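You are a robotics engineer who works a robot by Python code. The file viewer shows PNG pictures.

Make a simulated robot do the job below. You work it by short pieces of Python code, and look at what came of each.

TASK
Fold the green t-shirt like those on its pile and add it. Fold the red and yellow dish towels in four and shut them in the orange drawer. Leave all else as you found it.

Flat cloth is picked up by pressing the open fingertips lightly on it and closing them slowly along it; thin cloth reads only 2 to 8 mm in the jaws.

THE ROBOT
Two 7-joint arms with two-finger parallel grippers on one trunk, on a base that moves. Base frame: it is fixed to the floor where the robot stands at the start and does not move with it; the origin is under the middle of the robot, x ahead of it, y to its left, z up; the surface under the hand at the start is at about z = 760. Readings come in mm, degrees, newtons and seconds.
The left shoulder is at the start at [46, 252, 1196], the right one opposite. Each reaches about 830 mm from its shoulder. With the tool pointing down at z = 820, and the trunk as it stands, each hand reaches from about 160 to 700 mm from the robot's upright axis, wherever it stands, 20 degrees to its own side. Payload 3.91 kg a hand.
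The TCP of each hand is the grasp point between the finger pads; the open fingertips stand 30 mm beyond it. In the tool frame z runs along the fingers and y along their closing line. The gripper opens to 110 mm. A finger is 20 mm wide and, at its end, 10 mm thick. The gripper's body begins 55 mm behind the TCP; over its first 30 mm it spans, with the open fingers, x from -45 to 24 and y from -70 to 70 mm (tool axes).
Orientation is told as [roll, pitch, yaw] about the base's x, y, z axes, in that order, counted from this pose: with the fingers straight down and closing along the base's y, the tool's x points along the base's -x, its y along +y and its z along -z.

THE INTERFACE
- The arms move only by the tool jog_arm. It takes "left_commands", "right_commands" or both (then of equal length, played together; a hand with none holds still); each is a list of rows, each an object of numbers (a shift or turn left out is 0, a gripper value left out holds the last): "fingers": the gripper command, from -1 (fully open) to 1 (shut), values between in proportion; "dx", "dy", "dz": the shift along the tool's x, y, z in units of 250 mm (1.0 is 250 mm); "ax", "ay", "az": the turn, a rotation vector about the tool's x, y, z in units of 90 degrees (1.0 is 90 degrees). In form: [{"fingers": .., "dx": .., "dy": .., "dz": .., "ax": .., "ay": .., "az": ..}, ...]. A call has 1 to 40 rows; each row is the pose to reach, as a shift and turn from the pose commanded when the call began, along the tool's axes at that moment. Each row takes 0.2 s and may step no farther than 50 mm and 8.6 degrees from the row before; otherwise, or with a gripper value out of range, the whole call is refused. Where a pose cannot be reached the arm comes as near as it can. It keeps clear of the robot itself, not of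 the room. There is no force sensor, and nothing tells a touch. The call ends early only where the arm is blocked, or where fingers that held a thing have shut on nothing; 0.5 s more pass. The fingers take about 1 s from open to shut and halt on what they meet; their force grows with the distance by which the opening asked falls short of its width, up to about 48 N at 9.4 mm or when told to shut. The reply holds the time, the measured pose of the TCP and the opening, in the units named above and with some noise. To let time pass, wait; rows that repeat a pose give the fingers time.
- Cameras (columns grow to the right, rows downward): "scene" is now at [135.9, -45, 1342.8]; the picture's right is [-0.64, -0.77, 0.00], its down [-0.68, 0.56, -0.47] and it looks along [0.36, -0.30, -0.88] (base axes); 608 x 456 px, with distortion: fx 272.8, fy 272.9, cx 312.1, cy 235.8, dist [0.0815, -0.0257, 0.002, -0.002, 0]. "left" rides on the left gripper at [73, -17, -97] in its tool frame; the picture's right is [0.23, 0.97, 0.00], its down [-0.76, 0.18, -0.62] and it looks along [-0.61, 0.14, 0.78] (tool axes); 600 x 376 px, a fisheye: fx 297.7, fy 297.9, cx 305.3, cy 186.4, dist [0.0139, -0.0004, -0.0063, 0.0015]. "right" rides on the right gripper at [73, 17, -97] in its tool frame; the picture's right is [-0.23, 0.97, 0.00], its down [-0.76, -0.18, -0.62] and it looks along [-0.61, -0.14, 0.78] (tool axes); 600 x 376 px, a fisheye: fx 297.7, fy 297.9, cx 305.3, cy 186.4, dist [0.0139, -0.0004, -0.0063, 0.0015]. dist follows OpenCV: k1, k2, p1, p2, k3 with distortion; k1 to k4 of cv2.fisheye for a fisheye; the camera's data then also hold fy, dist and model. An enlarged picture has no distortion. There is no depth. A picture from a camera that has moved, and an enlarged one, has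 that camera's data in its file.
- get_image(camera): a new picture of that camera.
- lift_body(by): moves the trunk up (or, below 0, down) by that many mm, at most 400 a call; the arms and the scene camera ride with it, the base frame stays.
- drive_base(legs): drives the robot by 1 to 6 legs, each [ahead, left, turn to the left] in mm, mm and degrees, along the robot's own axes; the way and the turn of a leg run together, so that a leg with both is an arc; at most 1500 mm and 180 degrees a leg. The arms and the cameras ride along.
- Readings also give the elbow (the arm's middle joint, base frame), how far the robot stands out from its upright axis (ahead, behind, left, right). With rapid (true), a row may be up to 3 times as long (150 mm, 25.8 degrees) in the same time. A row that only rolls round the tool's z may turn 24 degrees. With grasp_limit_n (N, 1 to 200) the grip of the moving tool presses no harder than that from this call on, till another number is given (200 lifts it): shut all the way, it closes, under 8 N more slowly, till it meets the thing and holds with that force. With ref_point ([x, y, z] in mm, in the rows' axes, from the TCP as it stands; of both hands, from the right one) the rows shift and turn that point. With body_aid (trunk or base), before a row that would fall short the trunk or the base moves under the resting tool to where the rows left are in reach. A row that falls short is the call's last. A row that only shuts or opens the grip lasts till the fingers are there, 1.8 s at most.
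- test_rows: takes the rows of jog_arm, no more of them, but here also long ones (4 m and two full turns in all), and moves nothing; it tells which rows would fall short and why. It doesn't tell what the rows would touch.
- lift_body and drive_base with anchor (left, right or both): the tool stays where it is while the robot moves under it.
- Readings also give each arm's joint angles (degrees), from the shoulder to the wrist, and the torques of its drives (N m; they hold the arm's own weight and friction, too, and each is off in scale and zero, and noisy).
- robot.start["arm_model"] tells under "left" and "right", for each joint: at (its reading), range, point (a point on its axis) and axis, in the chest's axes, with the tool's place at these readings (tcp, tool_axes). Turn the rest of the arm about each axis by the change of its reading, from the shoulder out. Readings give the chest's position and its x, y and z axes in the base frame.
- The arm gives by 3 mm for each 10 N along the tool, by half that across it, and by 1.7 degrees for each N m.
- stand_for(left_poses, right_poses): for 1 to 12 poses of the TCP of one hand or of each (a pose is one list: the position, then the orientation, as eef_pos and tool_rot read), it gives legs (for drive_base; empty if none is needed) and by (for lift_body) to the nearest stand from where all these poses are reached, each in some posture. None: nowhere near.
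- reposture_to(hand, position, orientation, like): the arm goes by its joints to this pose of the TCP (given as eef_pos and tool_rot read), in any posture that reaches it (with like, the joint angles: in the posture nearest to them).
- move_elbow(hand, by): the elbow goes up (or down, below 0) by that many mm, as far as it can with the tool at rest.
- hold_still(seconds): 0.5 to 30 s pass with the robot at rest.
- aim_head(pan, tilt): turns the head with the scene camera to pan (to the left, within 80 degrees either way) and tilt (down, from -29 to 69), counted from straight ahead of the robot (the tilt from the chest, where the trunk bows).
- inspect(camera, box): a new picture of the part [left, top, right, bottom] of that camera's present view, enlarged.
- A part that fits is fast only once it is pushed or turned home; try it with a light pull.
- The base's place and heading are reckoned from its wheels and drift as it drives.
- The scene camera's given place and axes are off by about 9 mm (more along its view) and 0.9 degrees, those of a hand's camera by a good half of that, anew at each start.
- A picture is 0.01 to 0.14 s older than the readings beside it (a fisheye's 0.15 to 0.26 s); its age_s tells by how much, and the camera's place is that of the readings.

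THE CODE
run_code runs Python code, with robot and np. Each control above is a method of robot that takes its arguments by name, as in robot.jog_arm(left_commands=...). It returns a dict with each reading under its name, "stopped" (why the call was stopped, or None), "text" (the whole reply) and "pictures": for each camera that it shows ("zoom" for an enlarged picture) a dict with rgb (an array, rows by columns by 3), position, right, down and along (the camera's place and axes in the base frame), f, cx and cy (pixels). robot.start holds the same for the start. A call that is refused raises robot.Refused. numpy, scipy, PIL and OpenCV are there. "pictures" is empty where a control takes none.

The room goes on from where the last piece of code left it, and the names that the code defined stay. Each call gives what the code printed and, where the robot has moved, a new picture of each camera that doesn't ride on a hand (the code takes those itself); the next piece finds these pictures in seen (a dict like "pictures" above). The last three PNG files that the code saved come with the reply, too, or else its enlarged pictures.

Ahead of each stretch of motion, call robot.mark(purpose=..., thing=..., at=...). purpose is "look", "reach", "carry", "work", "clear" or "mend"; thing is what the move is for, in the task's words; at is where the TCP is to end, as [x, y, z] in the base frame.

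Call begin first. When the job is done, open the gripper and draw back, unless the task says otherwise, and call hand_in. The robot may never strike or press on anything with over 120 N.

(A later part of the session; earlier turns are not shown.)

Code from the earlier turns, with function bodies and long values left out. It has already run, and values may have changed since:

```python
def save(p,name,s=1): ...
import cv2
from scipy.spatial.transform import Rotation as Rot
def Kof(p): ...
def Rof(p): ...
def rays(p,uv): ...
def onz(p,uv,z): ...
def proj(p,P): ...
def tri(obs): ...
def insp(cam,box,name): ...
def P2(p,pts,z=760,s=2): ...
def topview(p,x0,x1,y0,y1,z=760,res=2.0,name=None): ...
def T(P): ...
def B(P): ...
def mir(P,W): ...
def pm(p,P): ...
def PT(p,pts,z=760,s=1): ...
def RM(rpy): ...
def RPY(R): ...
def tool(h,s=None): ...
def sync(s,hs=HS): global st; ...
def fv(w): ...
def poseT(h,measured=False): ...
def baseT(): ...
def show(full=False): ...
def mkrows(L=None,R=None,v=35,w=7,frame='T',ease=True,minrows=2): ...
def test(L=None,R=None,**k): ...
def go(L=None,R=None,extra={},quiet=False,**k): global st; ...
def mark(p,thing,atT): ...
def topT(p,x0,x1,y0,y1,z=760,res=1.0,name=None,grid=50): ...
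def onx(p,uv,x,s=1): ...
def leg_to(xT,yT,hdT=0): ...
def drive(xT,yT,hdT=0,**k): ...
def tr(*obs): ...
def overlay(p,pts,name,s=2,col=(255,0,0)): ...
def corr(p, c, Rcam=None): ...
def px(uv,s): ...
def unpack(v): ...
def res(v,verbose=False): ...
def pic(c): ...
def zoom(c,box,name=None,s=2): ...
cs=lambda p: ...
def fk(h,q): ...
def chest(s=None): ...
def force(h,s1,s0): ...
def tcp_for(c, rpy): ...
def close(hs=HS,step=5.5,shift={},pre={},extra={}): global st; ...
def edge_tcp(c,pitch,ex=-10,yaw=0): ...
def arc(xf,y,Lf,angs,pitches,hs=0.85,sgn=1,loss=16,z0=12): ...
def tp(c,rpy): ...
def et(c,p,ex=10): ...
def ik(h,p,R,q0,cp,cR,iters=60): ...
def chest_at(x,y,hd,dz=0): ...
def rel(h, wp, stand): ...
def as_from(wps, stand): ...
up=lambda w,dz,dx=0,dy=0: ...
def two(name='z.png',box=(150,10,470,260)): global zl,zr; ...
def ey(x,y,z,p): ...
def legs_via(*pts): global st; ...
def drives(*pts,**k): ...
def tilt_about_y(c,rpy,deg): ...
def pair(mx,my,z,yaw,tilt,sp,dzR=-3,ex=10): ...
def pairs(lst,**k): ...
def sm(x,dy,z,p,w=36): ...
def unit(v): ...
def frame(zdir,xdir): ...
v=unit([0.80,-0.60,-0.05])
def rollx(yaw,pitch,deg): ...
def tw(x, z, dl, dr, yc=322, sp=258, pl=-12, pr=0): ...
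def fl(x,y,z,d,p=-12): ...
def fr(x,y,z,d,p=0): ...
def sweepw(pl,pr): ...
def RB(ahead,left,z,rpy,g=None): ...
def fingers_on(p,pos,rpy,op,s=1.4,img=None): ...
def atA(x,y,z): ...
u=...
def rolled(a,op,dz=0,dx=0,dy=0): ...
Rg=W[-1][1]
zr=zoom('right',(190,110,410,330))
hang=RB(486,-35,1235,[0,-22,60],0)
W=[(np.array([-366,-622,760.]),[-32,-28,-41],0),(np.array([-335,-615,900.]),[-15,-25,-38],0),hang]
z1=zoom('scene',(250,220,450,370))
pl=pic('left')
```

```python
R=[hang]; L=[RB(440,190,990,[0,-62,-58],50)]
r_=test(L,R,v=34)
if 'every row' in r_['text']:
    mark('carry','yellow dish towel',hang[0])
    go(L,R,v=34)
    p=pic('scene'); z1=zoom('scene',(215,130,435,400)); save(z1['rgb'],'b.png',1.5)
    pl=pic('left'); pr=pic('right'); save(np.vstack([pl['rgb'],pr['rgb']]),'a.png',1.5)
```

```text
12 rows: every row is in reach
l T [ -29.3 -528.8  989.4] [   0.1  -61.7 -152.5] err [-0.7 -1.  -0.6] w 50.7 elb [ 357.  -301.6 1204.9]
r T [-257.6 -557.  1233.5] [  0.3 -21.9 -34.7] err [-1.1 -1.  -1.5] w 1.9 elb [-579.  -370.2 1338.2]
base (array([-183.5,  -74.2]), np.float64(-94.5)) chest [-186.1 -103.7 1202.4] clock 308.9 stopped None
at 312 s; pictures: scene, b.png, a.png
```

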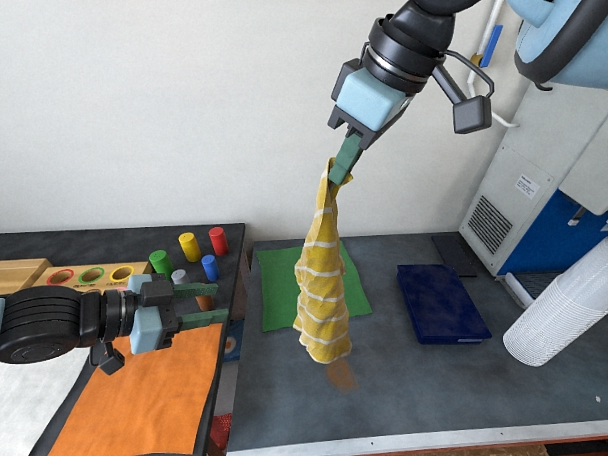

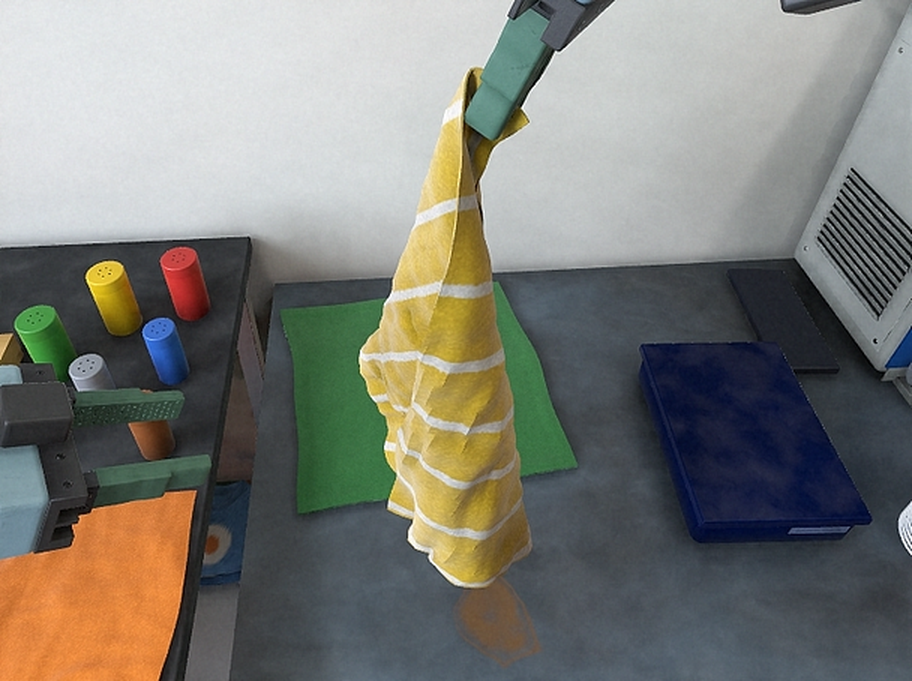

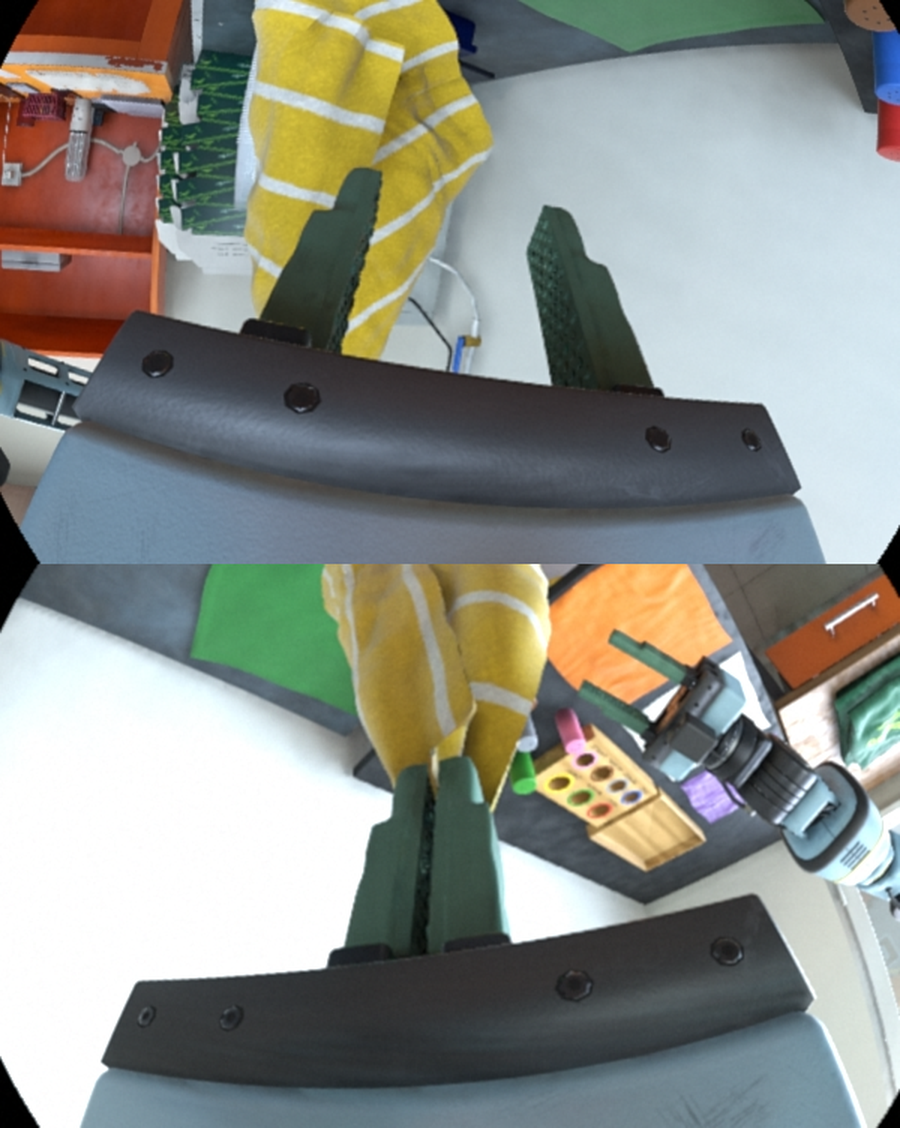

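```python
z1=zoom('scene',(265,215,385,375)); save(z1['rgb'],'a.png',1.8)
zl=zoom('left',(90,0,390,190)); save(zl['rgb'],'b.png',1.5)
zr=zoom('right',(170,0,410,130)); save(zr['rgb'],'c.png',1.4)
```

```text
at 317 s; pictures: a.png, b.png, c.png
```

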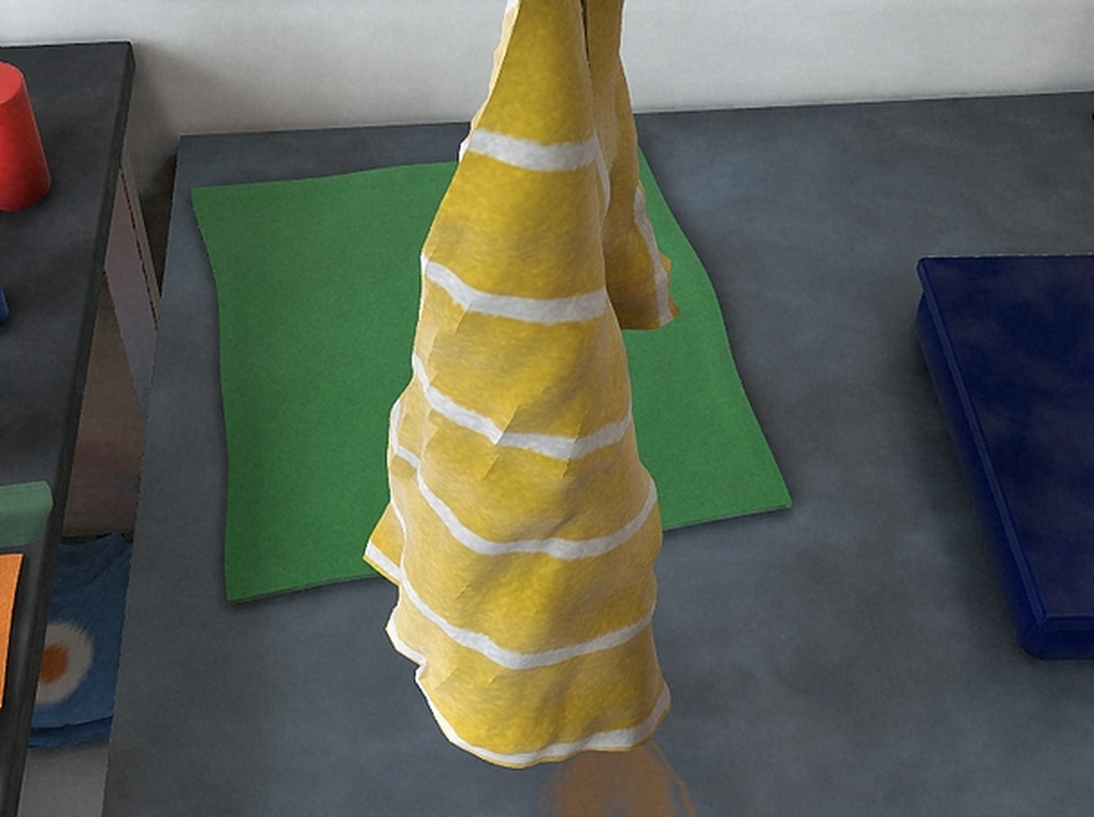

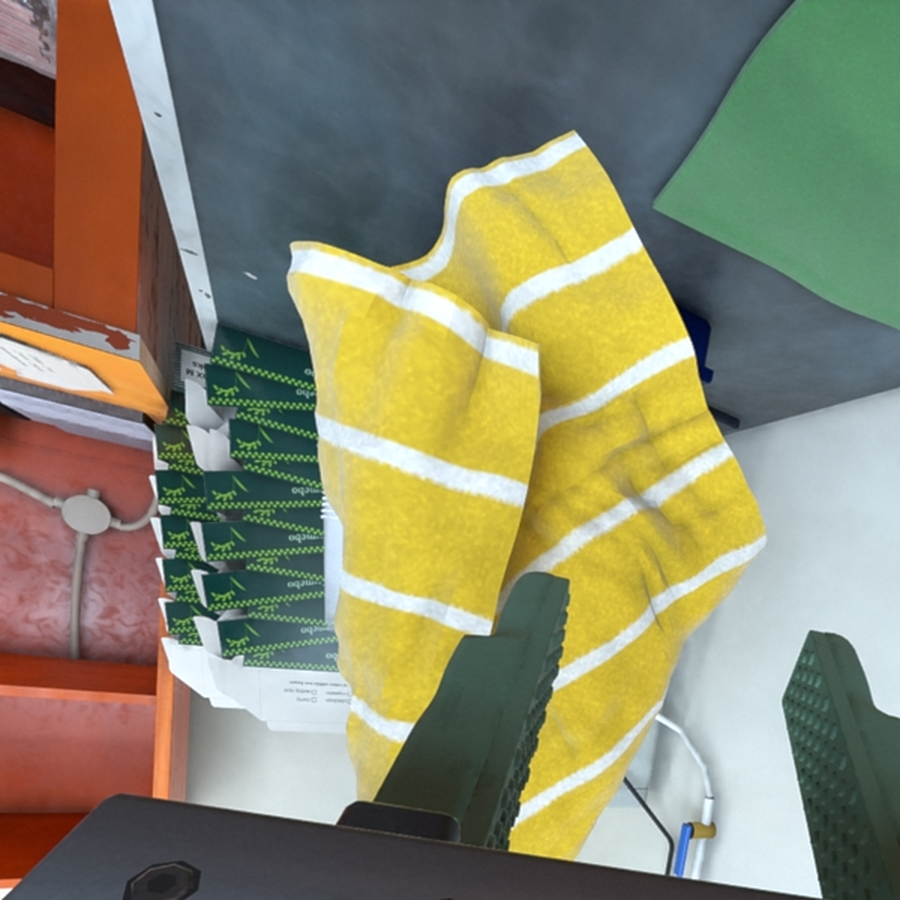

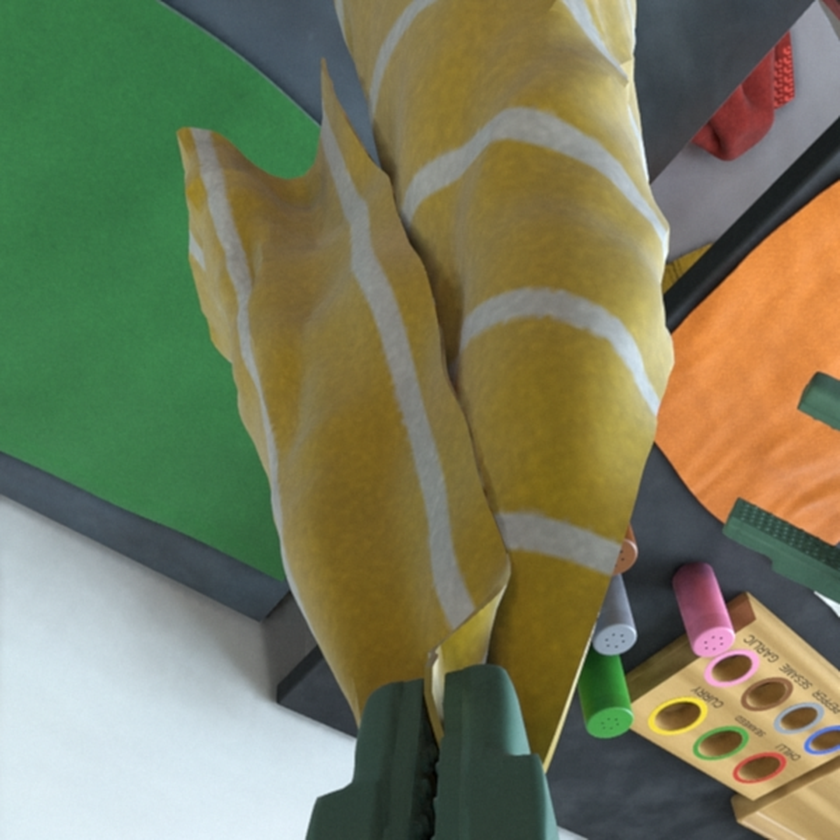

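```python
z1=zoom('scene',(265,215,385,375)); zl=zoom('left',(90,0,390,190)); zr=zoom('right',(170,0,410,130))
save(z1['rgb'],'a.png',1.5); save(zl['rgb'],'b.png',1.3); save(zr['rgb'],'c.png',1.3)
```

```text
at 317 s; pictures: a.png, b.png, c.png
```

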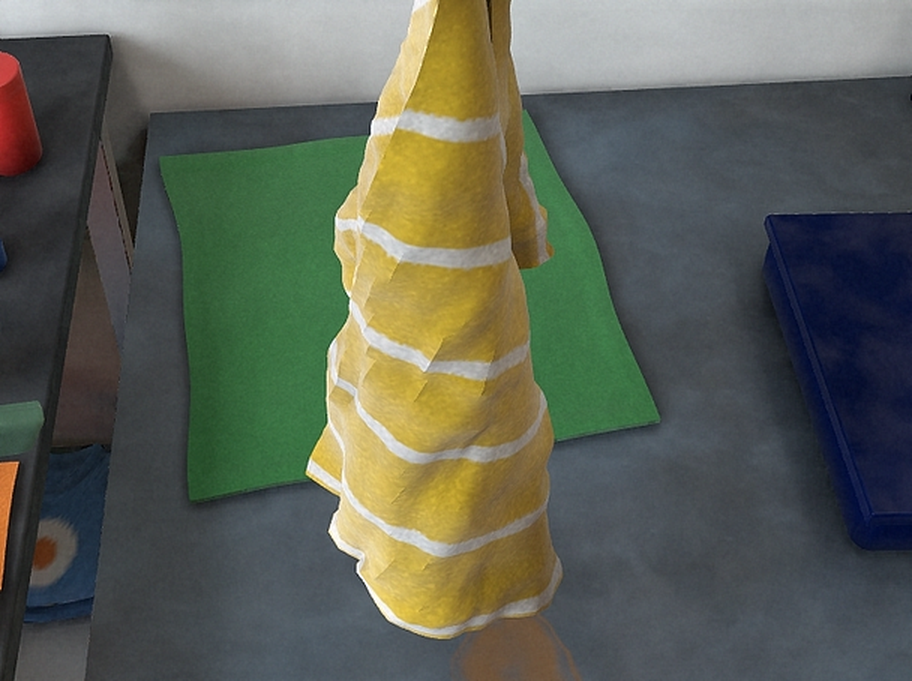

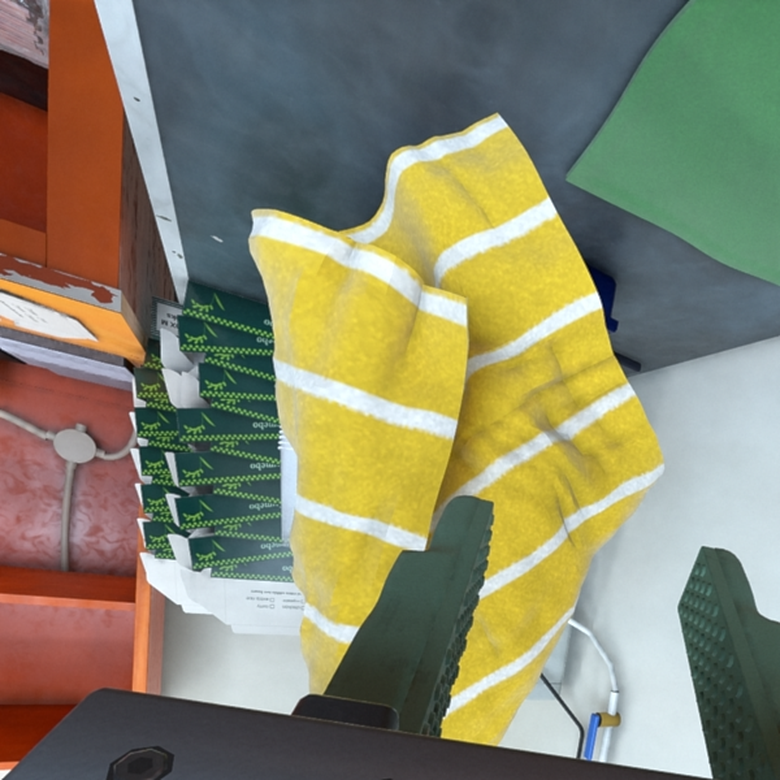

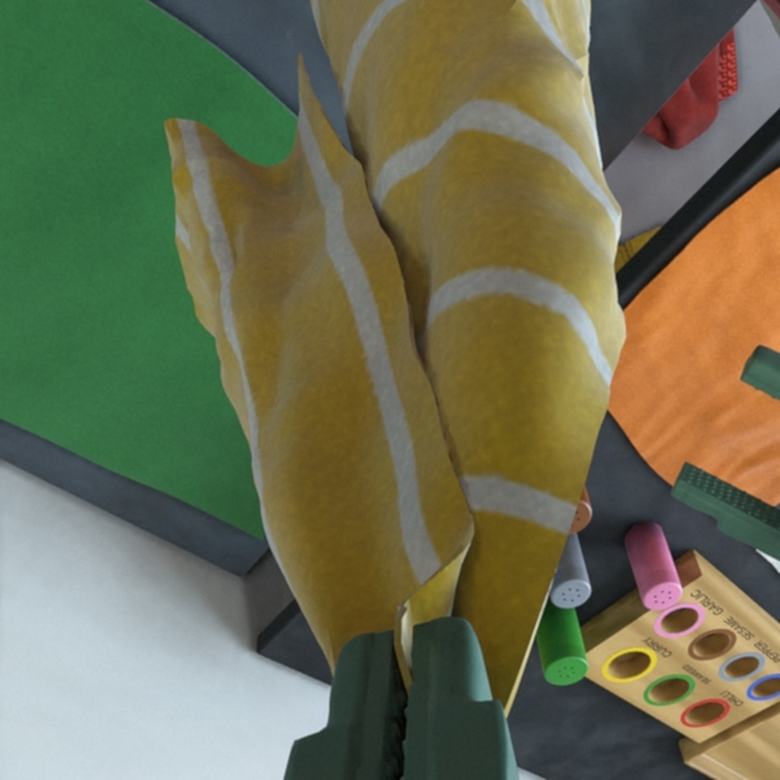

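```python
P0c=poseT('right')[0]+RM(poseT('right')[1])@[12,0,32] if np.shape(poseT('right')[1])==(3,) else None
print('P0',P0c)
P1=tr((z1,(330,535),1.5),(zl,(467,298),1.3)); print('P1',P1,np.linalg.norm(P1[0]-P0c))
P2=tr((z1,(306,474),1.5),(zl,(497,114),1.3)); print('P2',P2,np.linalg.norm(P2[0]-P0c))
for uv in ((551,255),(524,268),(546,208)):
    for uw in ((300,55),(165,120)):
        print(uv,uw,tr((z1,uv,1.5),(zr,uw,1.3)))
print('P1 second stripe',tr((z1,(342,478),1.5),(zl,(457,425),1.3)))
print('bottom bend',tr((z1,(360,565),1.5),(zl,(420,285),1.3)), tr((z1,(440,637),1.5),(zl,(252,210),1.3)))
print('bulge',tr((z1,(335,217),1.5),(zl,(663,467),1.3)))
```

```text
P0 [-255.8 -556.5 1200.8]
P1 (array([-179.5, -529.7,  876. ]), [15.2, 15.2]) 334.749691548706
P2 (array([-168.4, -554. ,  829.2]), [15.3, 15.3]) 381.7451478327996
(551, 255) (300, 55) (array([-279.4, -553.6, 1014.8]), [1.8, 1.8])
(551, 255) (165, 120) (array([-294.3, -618.7,  939.7]), [0.7, 0.7])
(524, 268) (300, 55) (array([-273.4, -560.2,  996.4]), [5.1, 5.1])
(524, 268) (165, 120) (array([-288.3, -632.6,  910.4]), [3.2, 3.2])
(546, 208) (300, 55) (array([-279.3, -549.5, 1043.2]), [7.5, 7.5])
(546, 208) (165, 120) (array([-292.5, -607. ,  981. ]), [6.3, 6.3])
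P1 second stripe (array([-184.6, -533. ,  923.4]), [17.6, 17.6])
bottom bend (array([-193.6, -514.7,  874.1]), [14.6, 14.6]) (array([-228.3, -467.9,  867.3]), [0.7, 0.7])
bulge (array([-188.2, -670. ,  919.7]), [1.5, 1.5])
at 317 s; pictures: none, as the robot has not moved
```

```python
def rayT(p,uv,s=1):
    a=PT(p,[uv],T(p['position'])[2]-50,s)[0]; return a
def epi(pa,uv,sa,pb,im,sb,ds,col=(255,0,0)):
    u=(np.array(uv,float)+.5)/sa-.5
    d=np.array(pa['along'])+np.array(pa['right'])*(u[0]-pa['cx'])/pa['f']+np.array(pa['down'])*(u[1]-pa['cy'])/pa['f']; d/=np.linalg.norm(d)
    P=np.array(pa['position'])+np.outer(ds,d); q=(proj(pb,P)+.5)*sb-.5
    cv2.polylines(im,[q.round().astype(np.int32)],False,col,1,cv2.LINE_AA)
    for qq,dd in zip(q[::2],ds[::2]): cv2.circle(im,tuple(int(x) for x in qq),2,col,-1); cv2.putText(im,str(int(dd)),(int(qq[0]),int(qq[1])-4),0,0.4,col,1,cv2.LINE_AA)
    return T(P)
im=cv2.resize(z1['rgb'],None,fx=1.5,fy=1.5,interpolation=cv2.INTER_CUBIC)
ds=np.arange(220,441,20.)
for uv,c in (((467,298),(255,0,0)),((497,114),(0,255,255)),((457,425),(255,0,255)),((420,285),(0,0,255))): P=epi(zl,uv,1.3,z1,im,1.5,ds,c)
epi(zr,(300,55),1.3,z1,im,1.5,np.arange(260,441,20.),(255,255,255))
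save(im,'a.png',1.3)
```

```text
at 317 s; pictures: a.png
```

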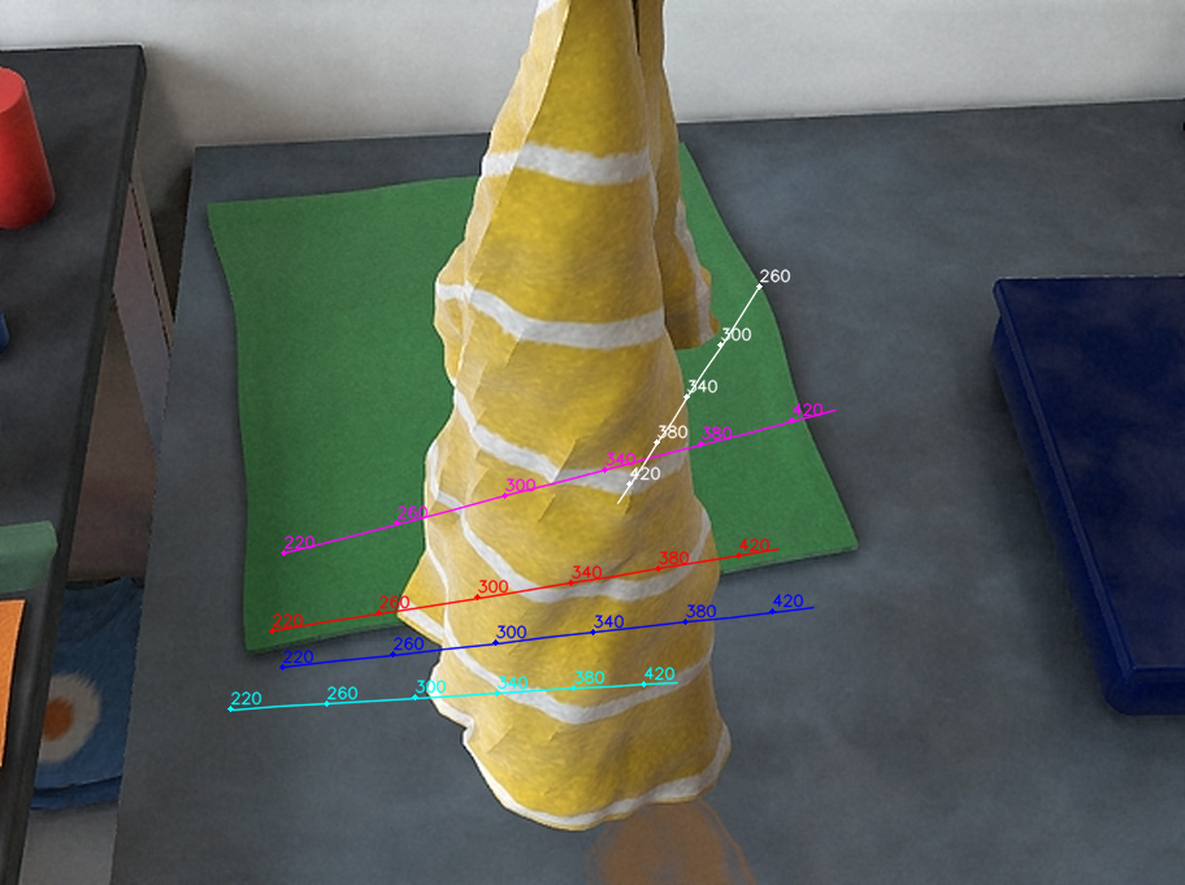

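```python
P1=tr((z1,(306,474),1.5),(zl,(467,298),1.3)); print('P1',P1,np.linalg.norm(P1[0]-P0c))
P2=tr((z1,(330,535),1.5),(zl,(497,114),1.3)); print('P2',P2,np.linalg.norm(P2[0]-P0c))
Q=tr((z1,(340,497),1.5),(zl,(420,285),1.3)); print('bottom edge',Q)
S=tr((z1,(327,395),1.5),(zl,(457,425),1.3)); print('second stripe',S)
S2=tr((z1,(330,350),1.5),(zl,(430,540),1.3)); print('third stripe',S2)
print('P3 if hidden', [np.round(x) for x in epi(zr,(300,55),1.3,z1,im,1.5,np.arange(280,400,20.))])
```

```text
P1 (array([-171. , -539.9,  885. ]), [1.0, 1.0]) 327.44791250738047
P2 (array([-179.9, -545.1,  814. ]), [0.3, 0.3]) 394.3196825299917
bottom edge (array([-186.7, -526.7,  882.9]), [0.5, 0.5])
second stripe (array([-183.1, -549. ,  932. ]), [0.5, 0.5])
third stripe (array([-184.9, -541.9,  981.2]), [3.3, 3.3])
P3 if hidden [array([-283., -549., 1028.]), array([-280., -554., 1009.]), array([-277., -559.,  990.]), array([-273., -564.,  971.]), array([-270., -569.,  952.]), array([-267., -574.,  933.])]
at 317 s; pictures: none, as the robot has not moved
```

```python
Rr=RM([0,-20,14]); tipR=np.array([-258,-580,1205.]); 
R=[(tipR-Rr[:,2]*30,Rr,0)]
Rl=frame([-0.95,-0.17,-0.26],[0,0,-1]); L=[(np.array([-95,-492,925.]),Rl,42)]
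print(RPY(Rl))
r_=test(L,R,v=20,w=3.5)
vv=unit([-1,0,-0.1]); Rg=frame(vv,[0,0,-1]); test([L[0],(np.array([-212,-505,900.]),Rg,42)],[R[0],R[0]])
```

```text
[   0.   -74.9 -169.9]
16 rows: every row is in reach
12 rows: every row is in reach
at 317 s; pictures: scene
```

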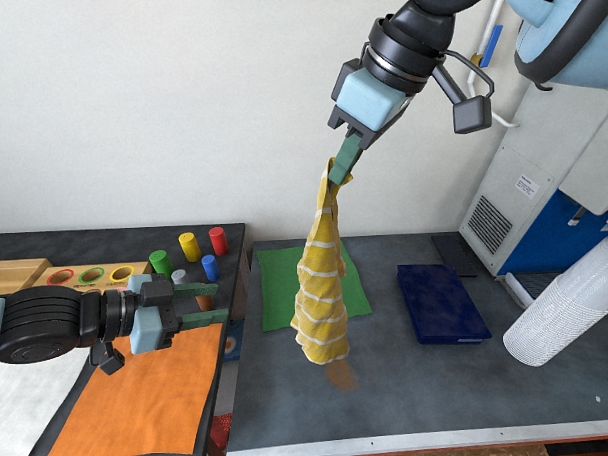

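```python
mark('reach','yellow dish towel',[-212,-510,900])
go(L,R,v=20,w=3.5)
def look2(zb=(265,225,395,385),lb=(130,0,450,250)):
    global z1,zl
    z1=zoom('scene',zb); zl=zoom('left',lb); save(z1['rgb'],'a.png',1.5); save(zl['rgb'],'b.png',1.3)
look2()
```

```text
l T [ -96.2 -492.9  923.7] [   0.5  -74.8 -170.5] err [-1.2 -0.9 -1.3] w 41.8 elb [ 310.2 -365.7 1162.1]
r T [-269.1 -583.7 1232.1] [  0.1 -19.8  13.9] err [-1.2 -1.2 -1.1] w 1.9 elb [-541.9 -401.2 1304. ]
base (array([-183.5,  -74.2]), np.float64(-94.5)) chest [-186.2 -104.1 1201.1] clock 320.9 stopped None
at 322 s; pictures: scene, a.png, b.png
```

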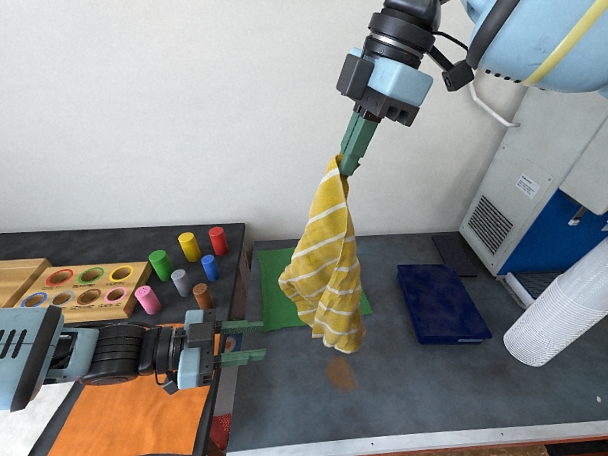

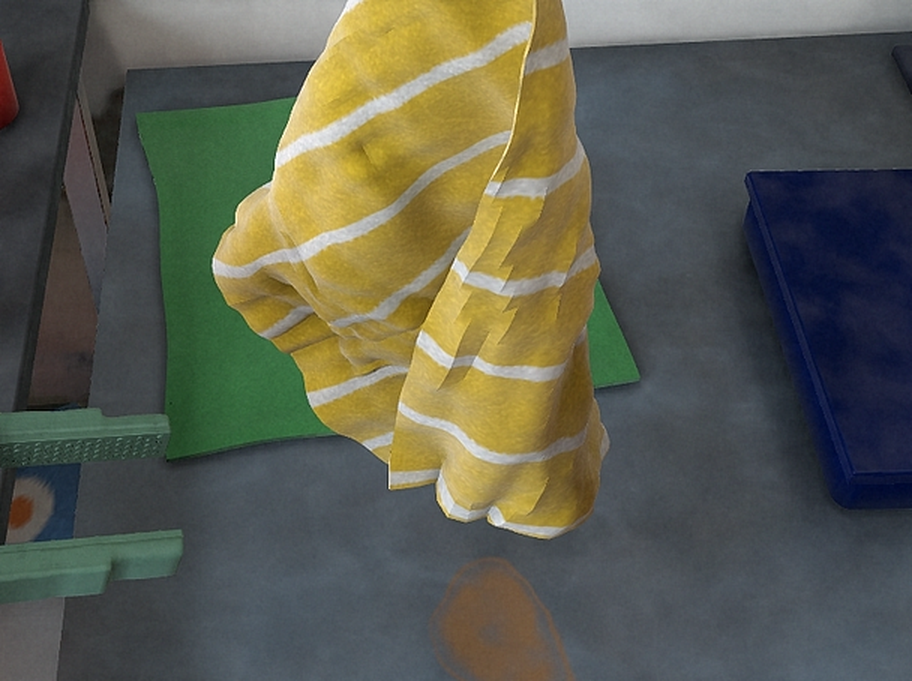

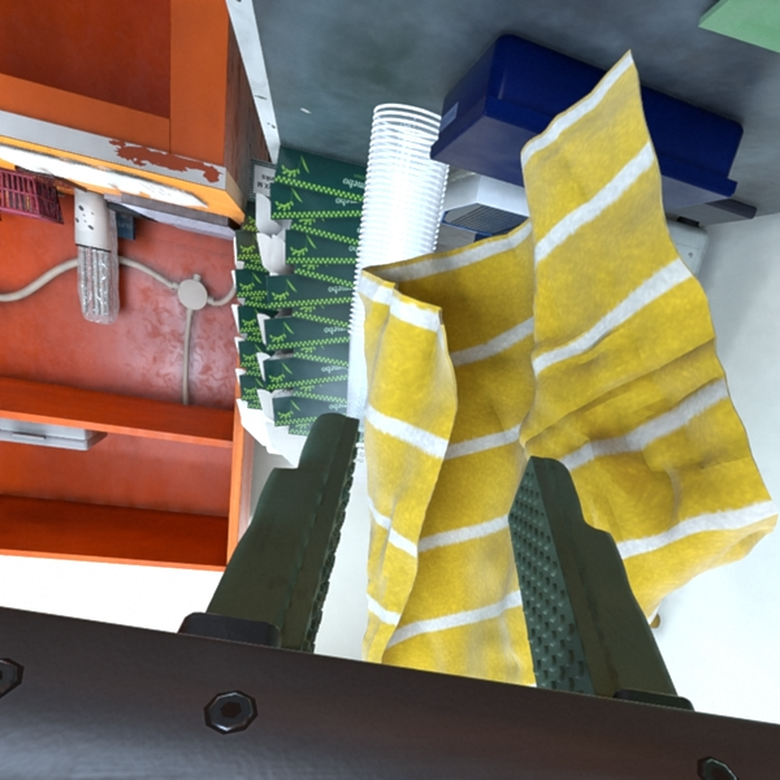

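```python
import time
time.sleep(3.5)
look2()
```

```text
at 322 s; pictures: a.png, b.png
```

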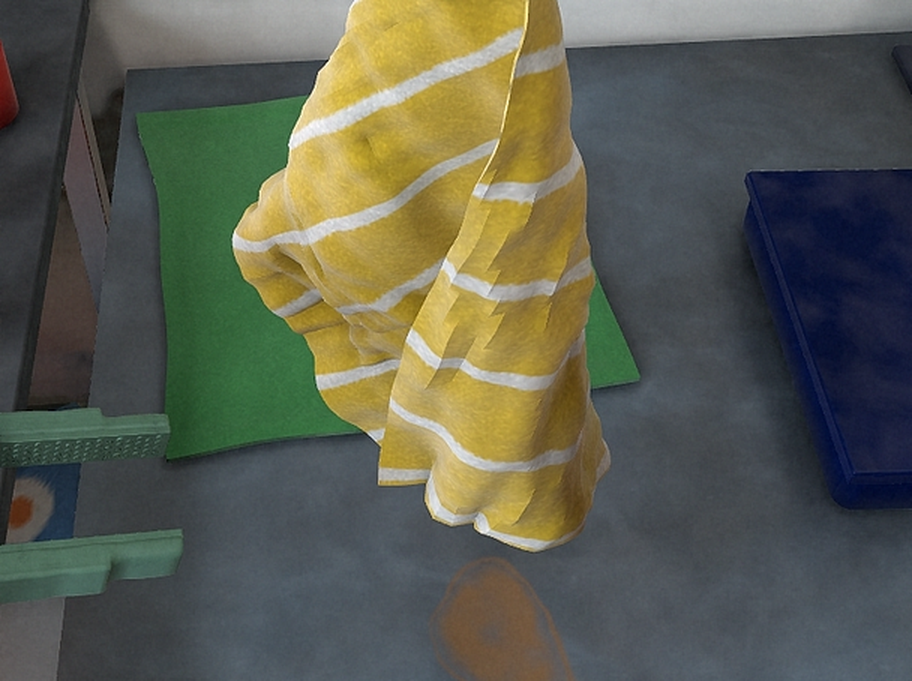

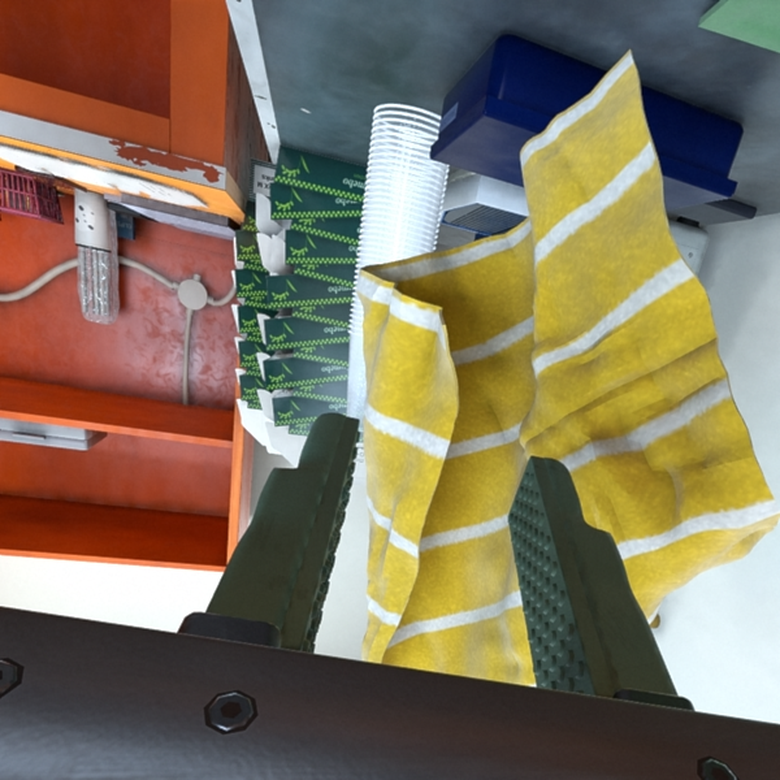

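```python
P1,e=tr((z1,(379,485),1.5),(zl,(441,307),1.3)); print(P1,e)
E2,e=tr((z1,(390,405),1.5),(zl,(447,448),1.3)); print(E2,e)
Q,e=tr((z1,(427,484),1.5),(zl,(398,291),1.3)); print(Q,e)
Q2,e=tr((z1,(445,525),1.5),(zl,(392,283),1.3)); print(Q2,e)
E3,e=tr((z1,(410,335),1.5),(zl,(418,548),1.3)); print(E3,e)
print('P2',PT(zl,[(630,52)],815,1.3))
u=unit(E2-P1); v=unit((Q-P1)-u*((Q-P1)@u)); print(u,v)
v=unit(v+np.array([0,0,-0.12])); Rg=frame(v,-u); g=P1+u*15+v*(-3); print(RPY(Rg),g)
save(fingers_on(z1,g,Rg,36,1.5),'a.png',1); save(fingers_on(zl,g,Rg,36,1.3),'b.png',1)
```

```text
[-214.2 -514.5  876.1] [0.3, 0.3]
[-218.2 -527.2  928.2] [3.3, 3.3]
[-236.7 -506.5  876.5] [6.4, 6.4]
[-242.6 -497.8  870.7] [0.9, 0.9]
[-225.7 -526.6  979.5] [3.0, 3.0]
Traceback (most recent call last):
  File "code143", line 6, in <module>
    print('P2',PT(zl,[(630,52)],815,1.3))
               ~~^^^^^^^^^^^^^^^^^^^^^^^
  File "code10", line 12, in PT
    def PT(p,pts,z=760,s=1): return T(P2(p,pts,z,s))
                                      ~~^^^^^^^^^^^
TypeError: 'tuple' object is not callable
at 322 s; pictures: none, as the robot has not moved
```

```python
import linecache,re,ast
for k,vv_ in list(linecache.cache.items()):
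    if k.startswith('code') and len(vv_)>2:
        src=''.join(vv_[2])
        if 'def P2(' in src:
            for node in ast.parse(src).body:
                if isinstance(node,ast.FunctionDef) and node.name=='P2':
                    s_=ast.get_source_segment(src,node); print(k,s_); exec(s_,globals())
# any other helper shadowed?
names=set()
for k,vv_ in list(linecache.cache.items()):
    if k.startswith('code') and len(vv_)>2: names|=set(re.findall(r'^def (\w+)',''.join(vv_[2]),re.M))
print([n for n in names if not callable(globals().get(n))])
u=unit(E2-P1); v=unit((Q-P1)-u*((Q-P1)@u)); print(u,v)
Rg=frame(v,-u); g=P1+u*15+v*(-3); print(RPY(Rg),g)
save(fingers_on(z1,g,Rg,36,1.5),'a.png',1); save(fingers_on(zl,g,Rg,36,1.3),'b.png',1)
```

```text
code6 def P2(p,pts,z=760,s=2): return onz(p,(np.array(pts,float)+0.5)/s-0.5,z)
[]
[-0.1 -0.2  1. ] [-0.9  0.3  0. ]
[ -92.   -75.7 -107.8] [-212.5 -519.1  890.6]
at 322 s; pictures: a.png, b.png
```

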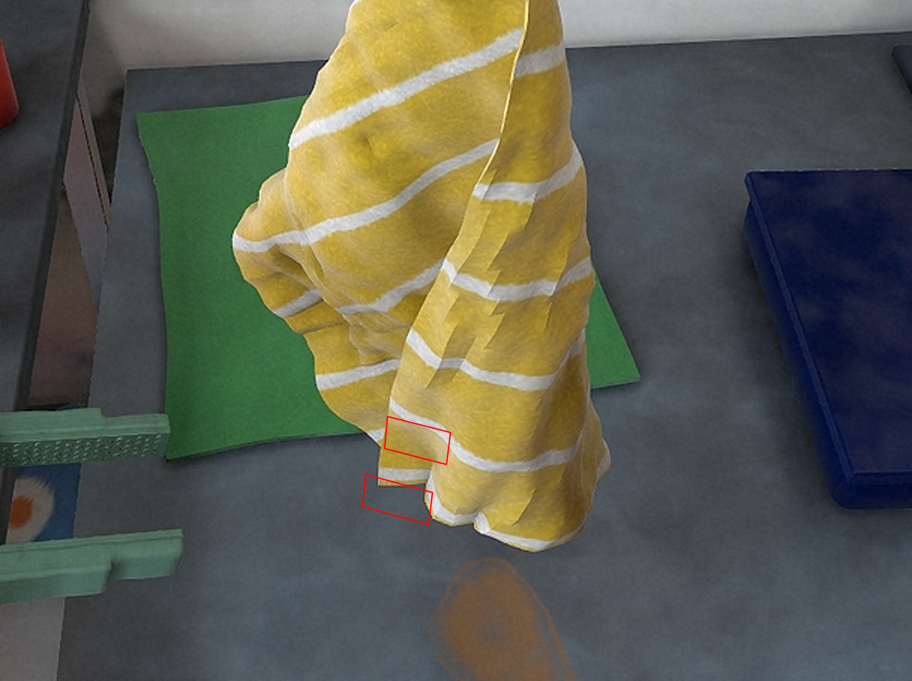

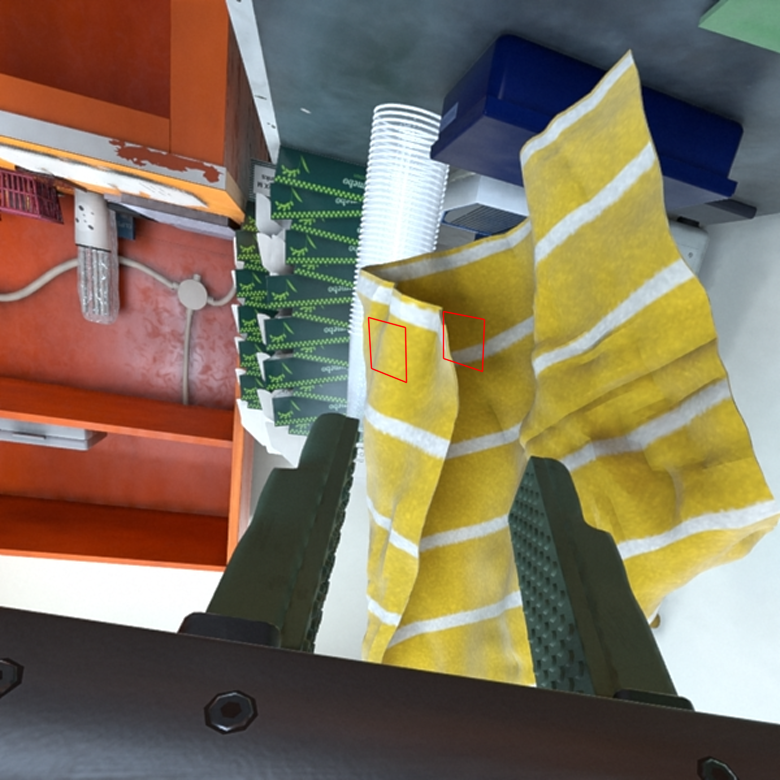

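```python
v=unit([-1,0.13,-0.08]); Rg=frame(v,-unit([-0.08,-0.15,1])); g=np.array([-211.5,-514.5,892.])
L=[(g-v*48,Rg,44),(g,Rg,42)]
r_=test(L,None,v=22)
if 'every row' in r_['text']:
    mark('reach','yellow dish towel',g)
    go(L,None,v=22)
    look2((285,295,365,355),(200,100,420,320))
```

```text
8 rows: every row is in reach
l T [-212.5 -514.5  890.6] [ -63.4  -79.6 -123.7] err [-1.   0.  -1.4] w 41.8 elb [ 188.4 -440.5 1106.1]
r T [-269.  -583.6 1232.2] [  0.1 -19.8  13.9] err [-1.1 -1.1 -1. ] w 1.9 elb [-541.9 -401.2 1304. ]
base (array([-183.5,  -74.2]), np.float64(-94.5)) chest [-186.3 -104.4 1200.7] clock 324.2 stopped None
at 325 s; pictures: scene, a.png, b.png
```

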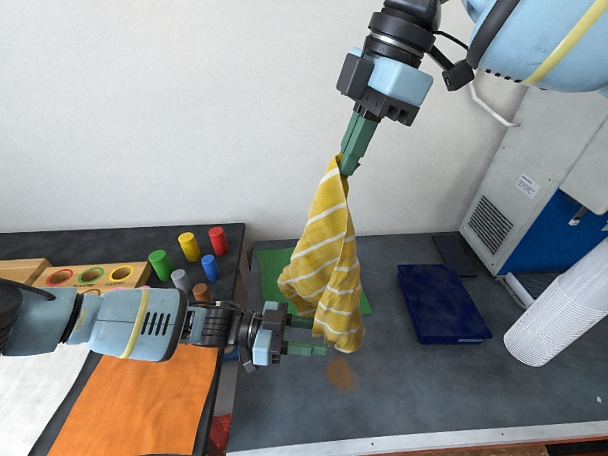

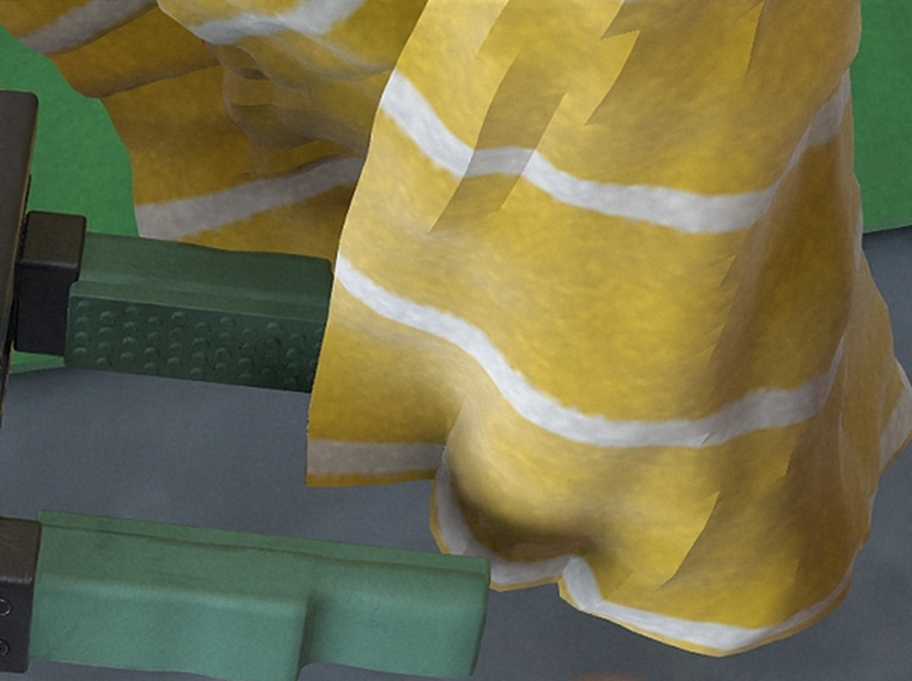

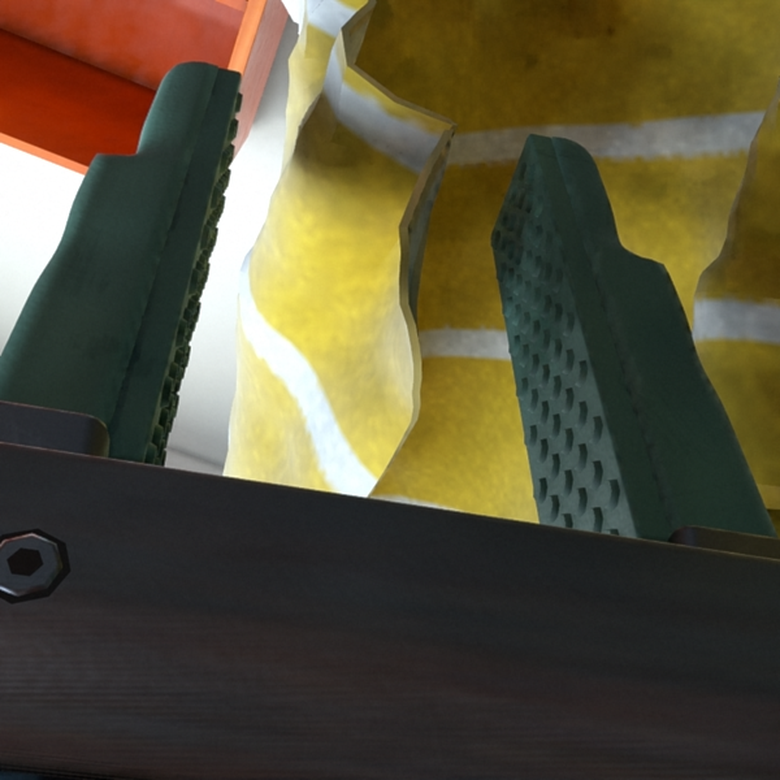

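```python
close(['left'],step=10,shift={'left':[-1,-3,5]})
def tipRB(a,l,z,rpy):
    p_,R_,_=RB(a,l,z,rpy); return (p_-R_[:,2]*30,R_,0)
L=[tipRB(450,50,1010,[0,-62,-90]),tipRB(450,140,1110,[0,-25,-90]),tipRB(450,157,1150,[0,-3,-90])]
R=[tipRB(485,-85,1195,[0,-8,102]),tipRB(460,-145,1165,[0,8,93]),tipRB(450,-157,1150,[0,15,90])]
print([np.linalg.norm(a[0]+a[1][:,2]*20-b[0]-b[1][:,2]*20) for a,b in zip(L,R)])
r_=test(L,R,v=30,w=7)
```

```text
l T [-212.9 -518.2  895.9] [ -63.3  -79.7 -123.8] err [-0.4 -0.7 -1.1] w 1.9 elb [ 188.9 -441.3 1110. ]
r T [-269.  -583.6 1232.3] [  0.1 -19.8  13.9] err [-1.1 -1.1 -0.9] w 1.9 elb [-541.9 -401.2 1304. ]
base (array([-183.5,  -74.2]), np.float64(-94.5)) chest [-186.2 -104.3 1200.7] clock 325.9 stopped None
[np.float64(241.87760426011388), np.float64(293.3707199378341), np.float64(311.9353405464265)]
15 rows: every row is in reach
at 326 s; pictures: scene
```

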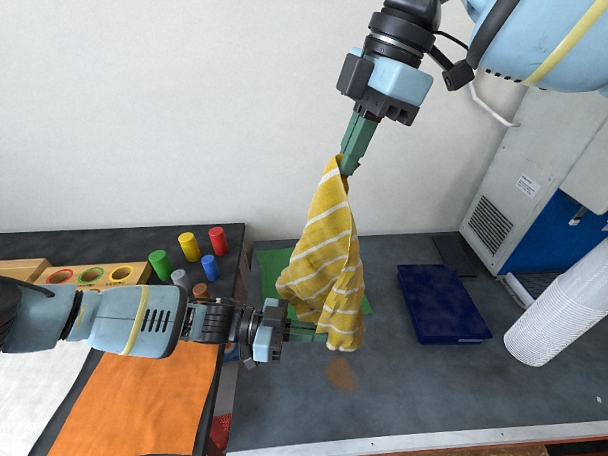

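```python
mark('work','yellow dish towel',L[-1][0])
go(L,R,v=30,w=7)
time.sleep(3)
z1=zoom('scene',(150,130,470,370)); save(z1['rgb'],'a.png',1.7); two('z.png',(100,0,500,330))
```

```text
l T [ -61.8 -535.9 1179.4] [ -0.1  -2.9 175.3] err [-1.1 -0.6 -0.6] w 1.9 elb [ 162.3 -331.1 1451. ]
r T [-368.7 -512.2 1177.7] [ 0.2 14.8 -4.5] err [-1.2 -1.  -1.3] w 1.9 elb [-582.9 -355.5 1358. ]
base (array([-183.5,  -74.2]), np.float64(-94.5)) chest [-186.1 -104.3 1200.2] clock 329.8 stopped None
at 332 s; pictures: scene, a.png, z.png
```

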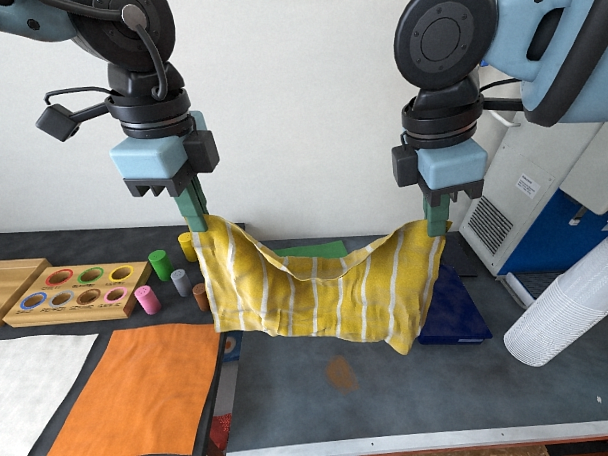

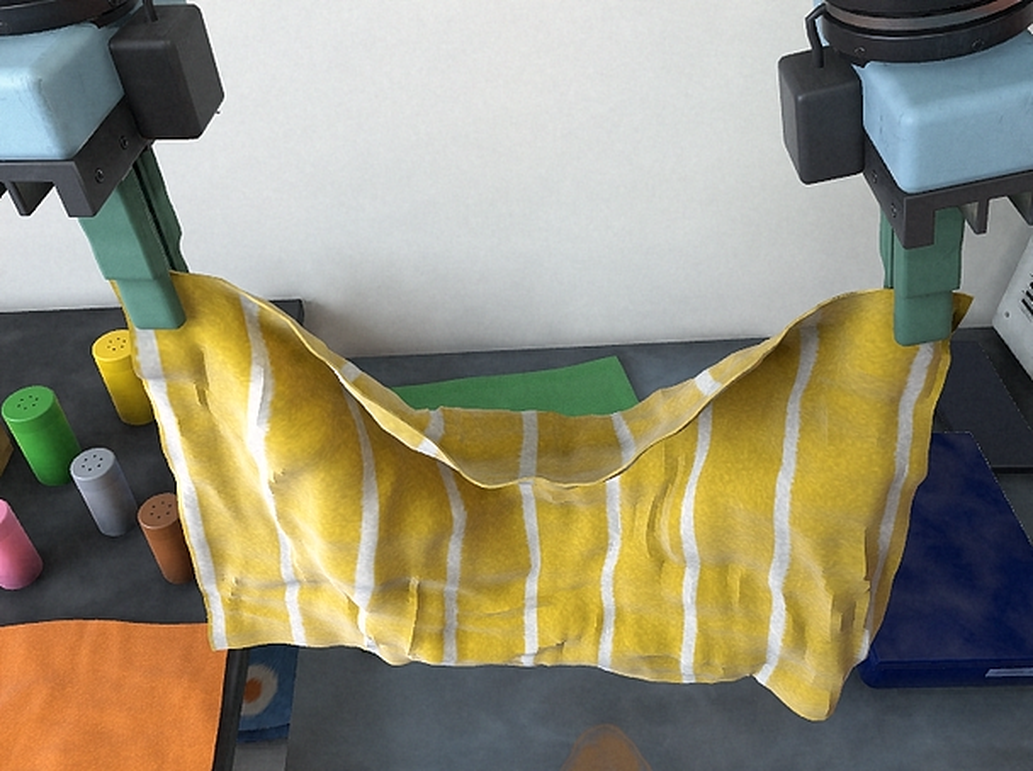

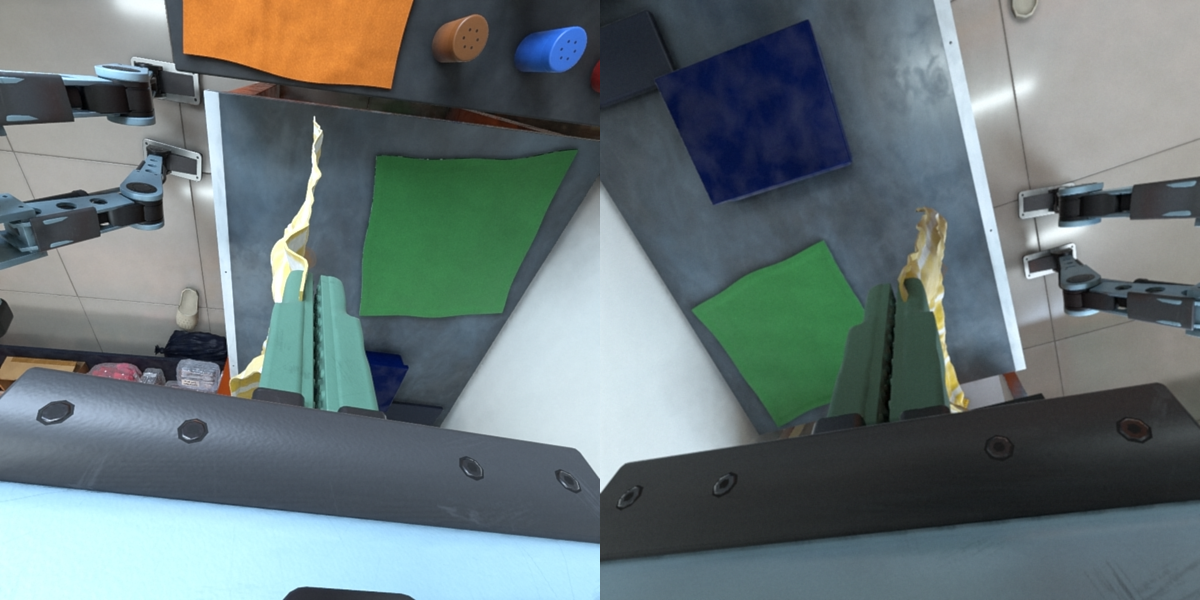

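```python
def onplane(p,pts,s,ahead):
    b,h=baseT(); Rd=Rot.from_euler('z',h,degrees=True).as_matrix(); out=[]
    o=Rd.T@(T(p['position'])-[b[0],b[1],0])
    for uv in pts:
        u=(np.array(uv,float)+.5)/s-.5
        d=np.array(p['along'])+np.array(p['right'])*(u[0]-p['cx'])/p['f']+np.array(p['down'])*(u[1]-p['cy'])/p['f']
        d=Rd.T@T(d); out.append(o+d*(ahead-o[0])/d[0])
    return np.array(out)
bot=onplane(z1,[(212,650),(300,643),(368,645),(450,663),(530,663),(605,668),(688,682),(760,680),(822,720),(868,655)],1.7,450); print(bot)
print(onplane(z1,[(112,282),(158,328),(170,272),(895,290),(922,342),(972,296),(530,410),(530,485)],1.7,450))
```

```text
[[ 450.   194.3  880.9]
 [ 450.   138.7  890.6]
 [ 450.    97.5  889.5]
 [ 450.    48.8  869.5]
 [ 450.    -0.8  871. ]
 [ 450.   -47.5  866.2]
 [ 450.  -101.   850.3]
 [ 450.  -145.8  854.2]
 [ 450.  -196.5  802. ]
 [ 450.  -205.3  886.4]]
[[ 450.   169.5 1165.7]
 [ 450.   157.5 1141.6]
 [ 450.   144.8 1171.1]
 [ 450.  -143.4 1166.1]
 [ 450.  -162.2 1138.8]
 [ 450.  -174.7 1163.5]
 [ 450.     1.2 1095.2]
 [ 450.     0.7 1042.4]]
at 332 s; pictures: none, as the robot has not moved
```

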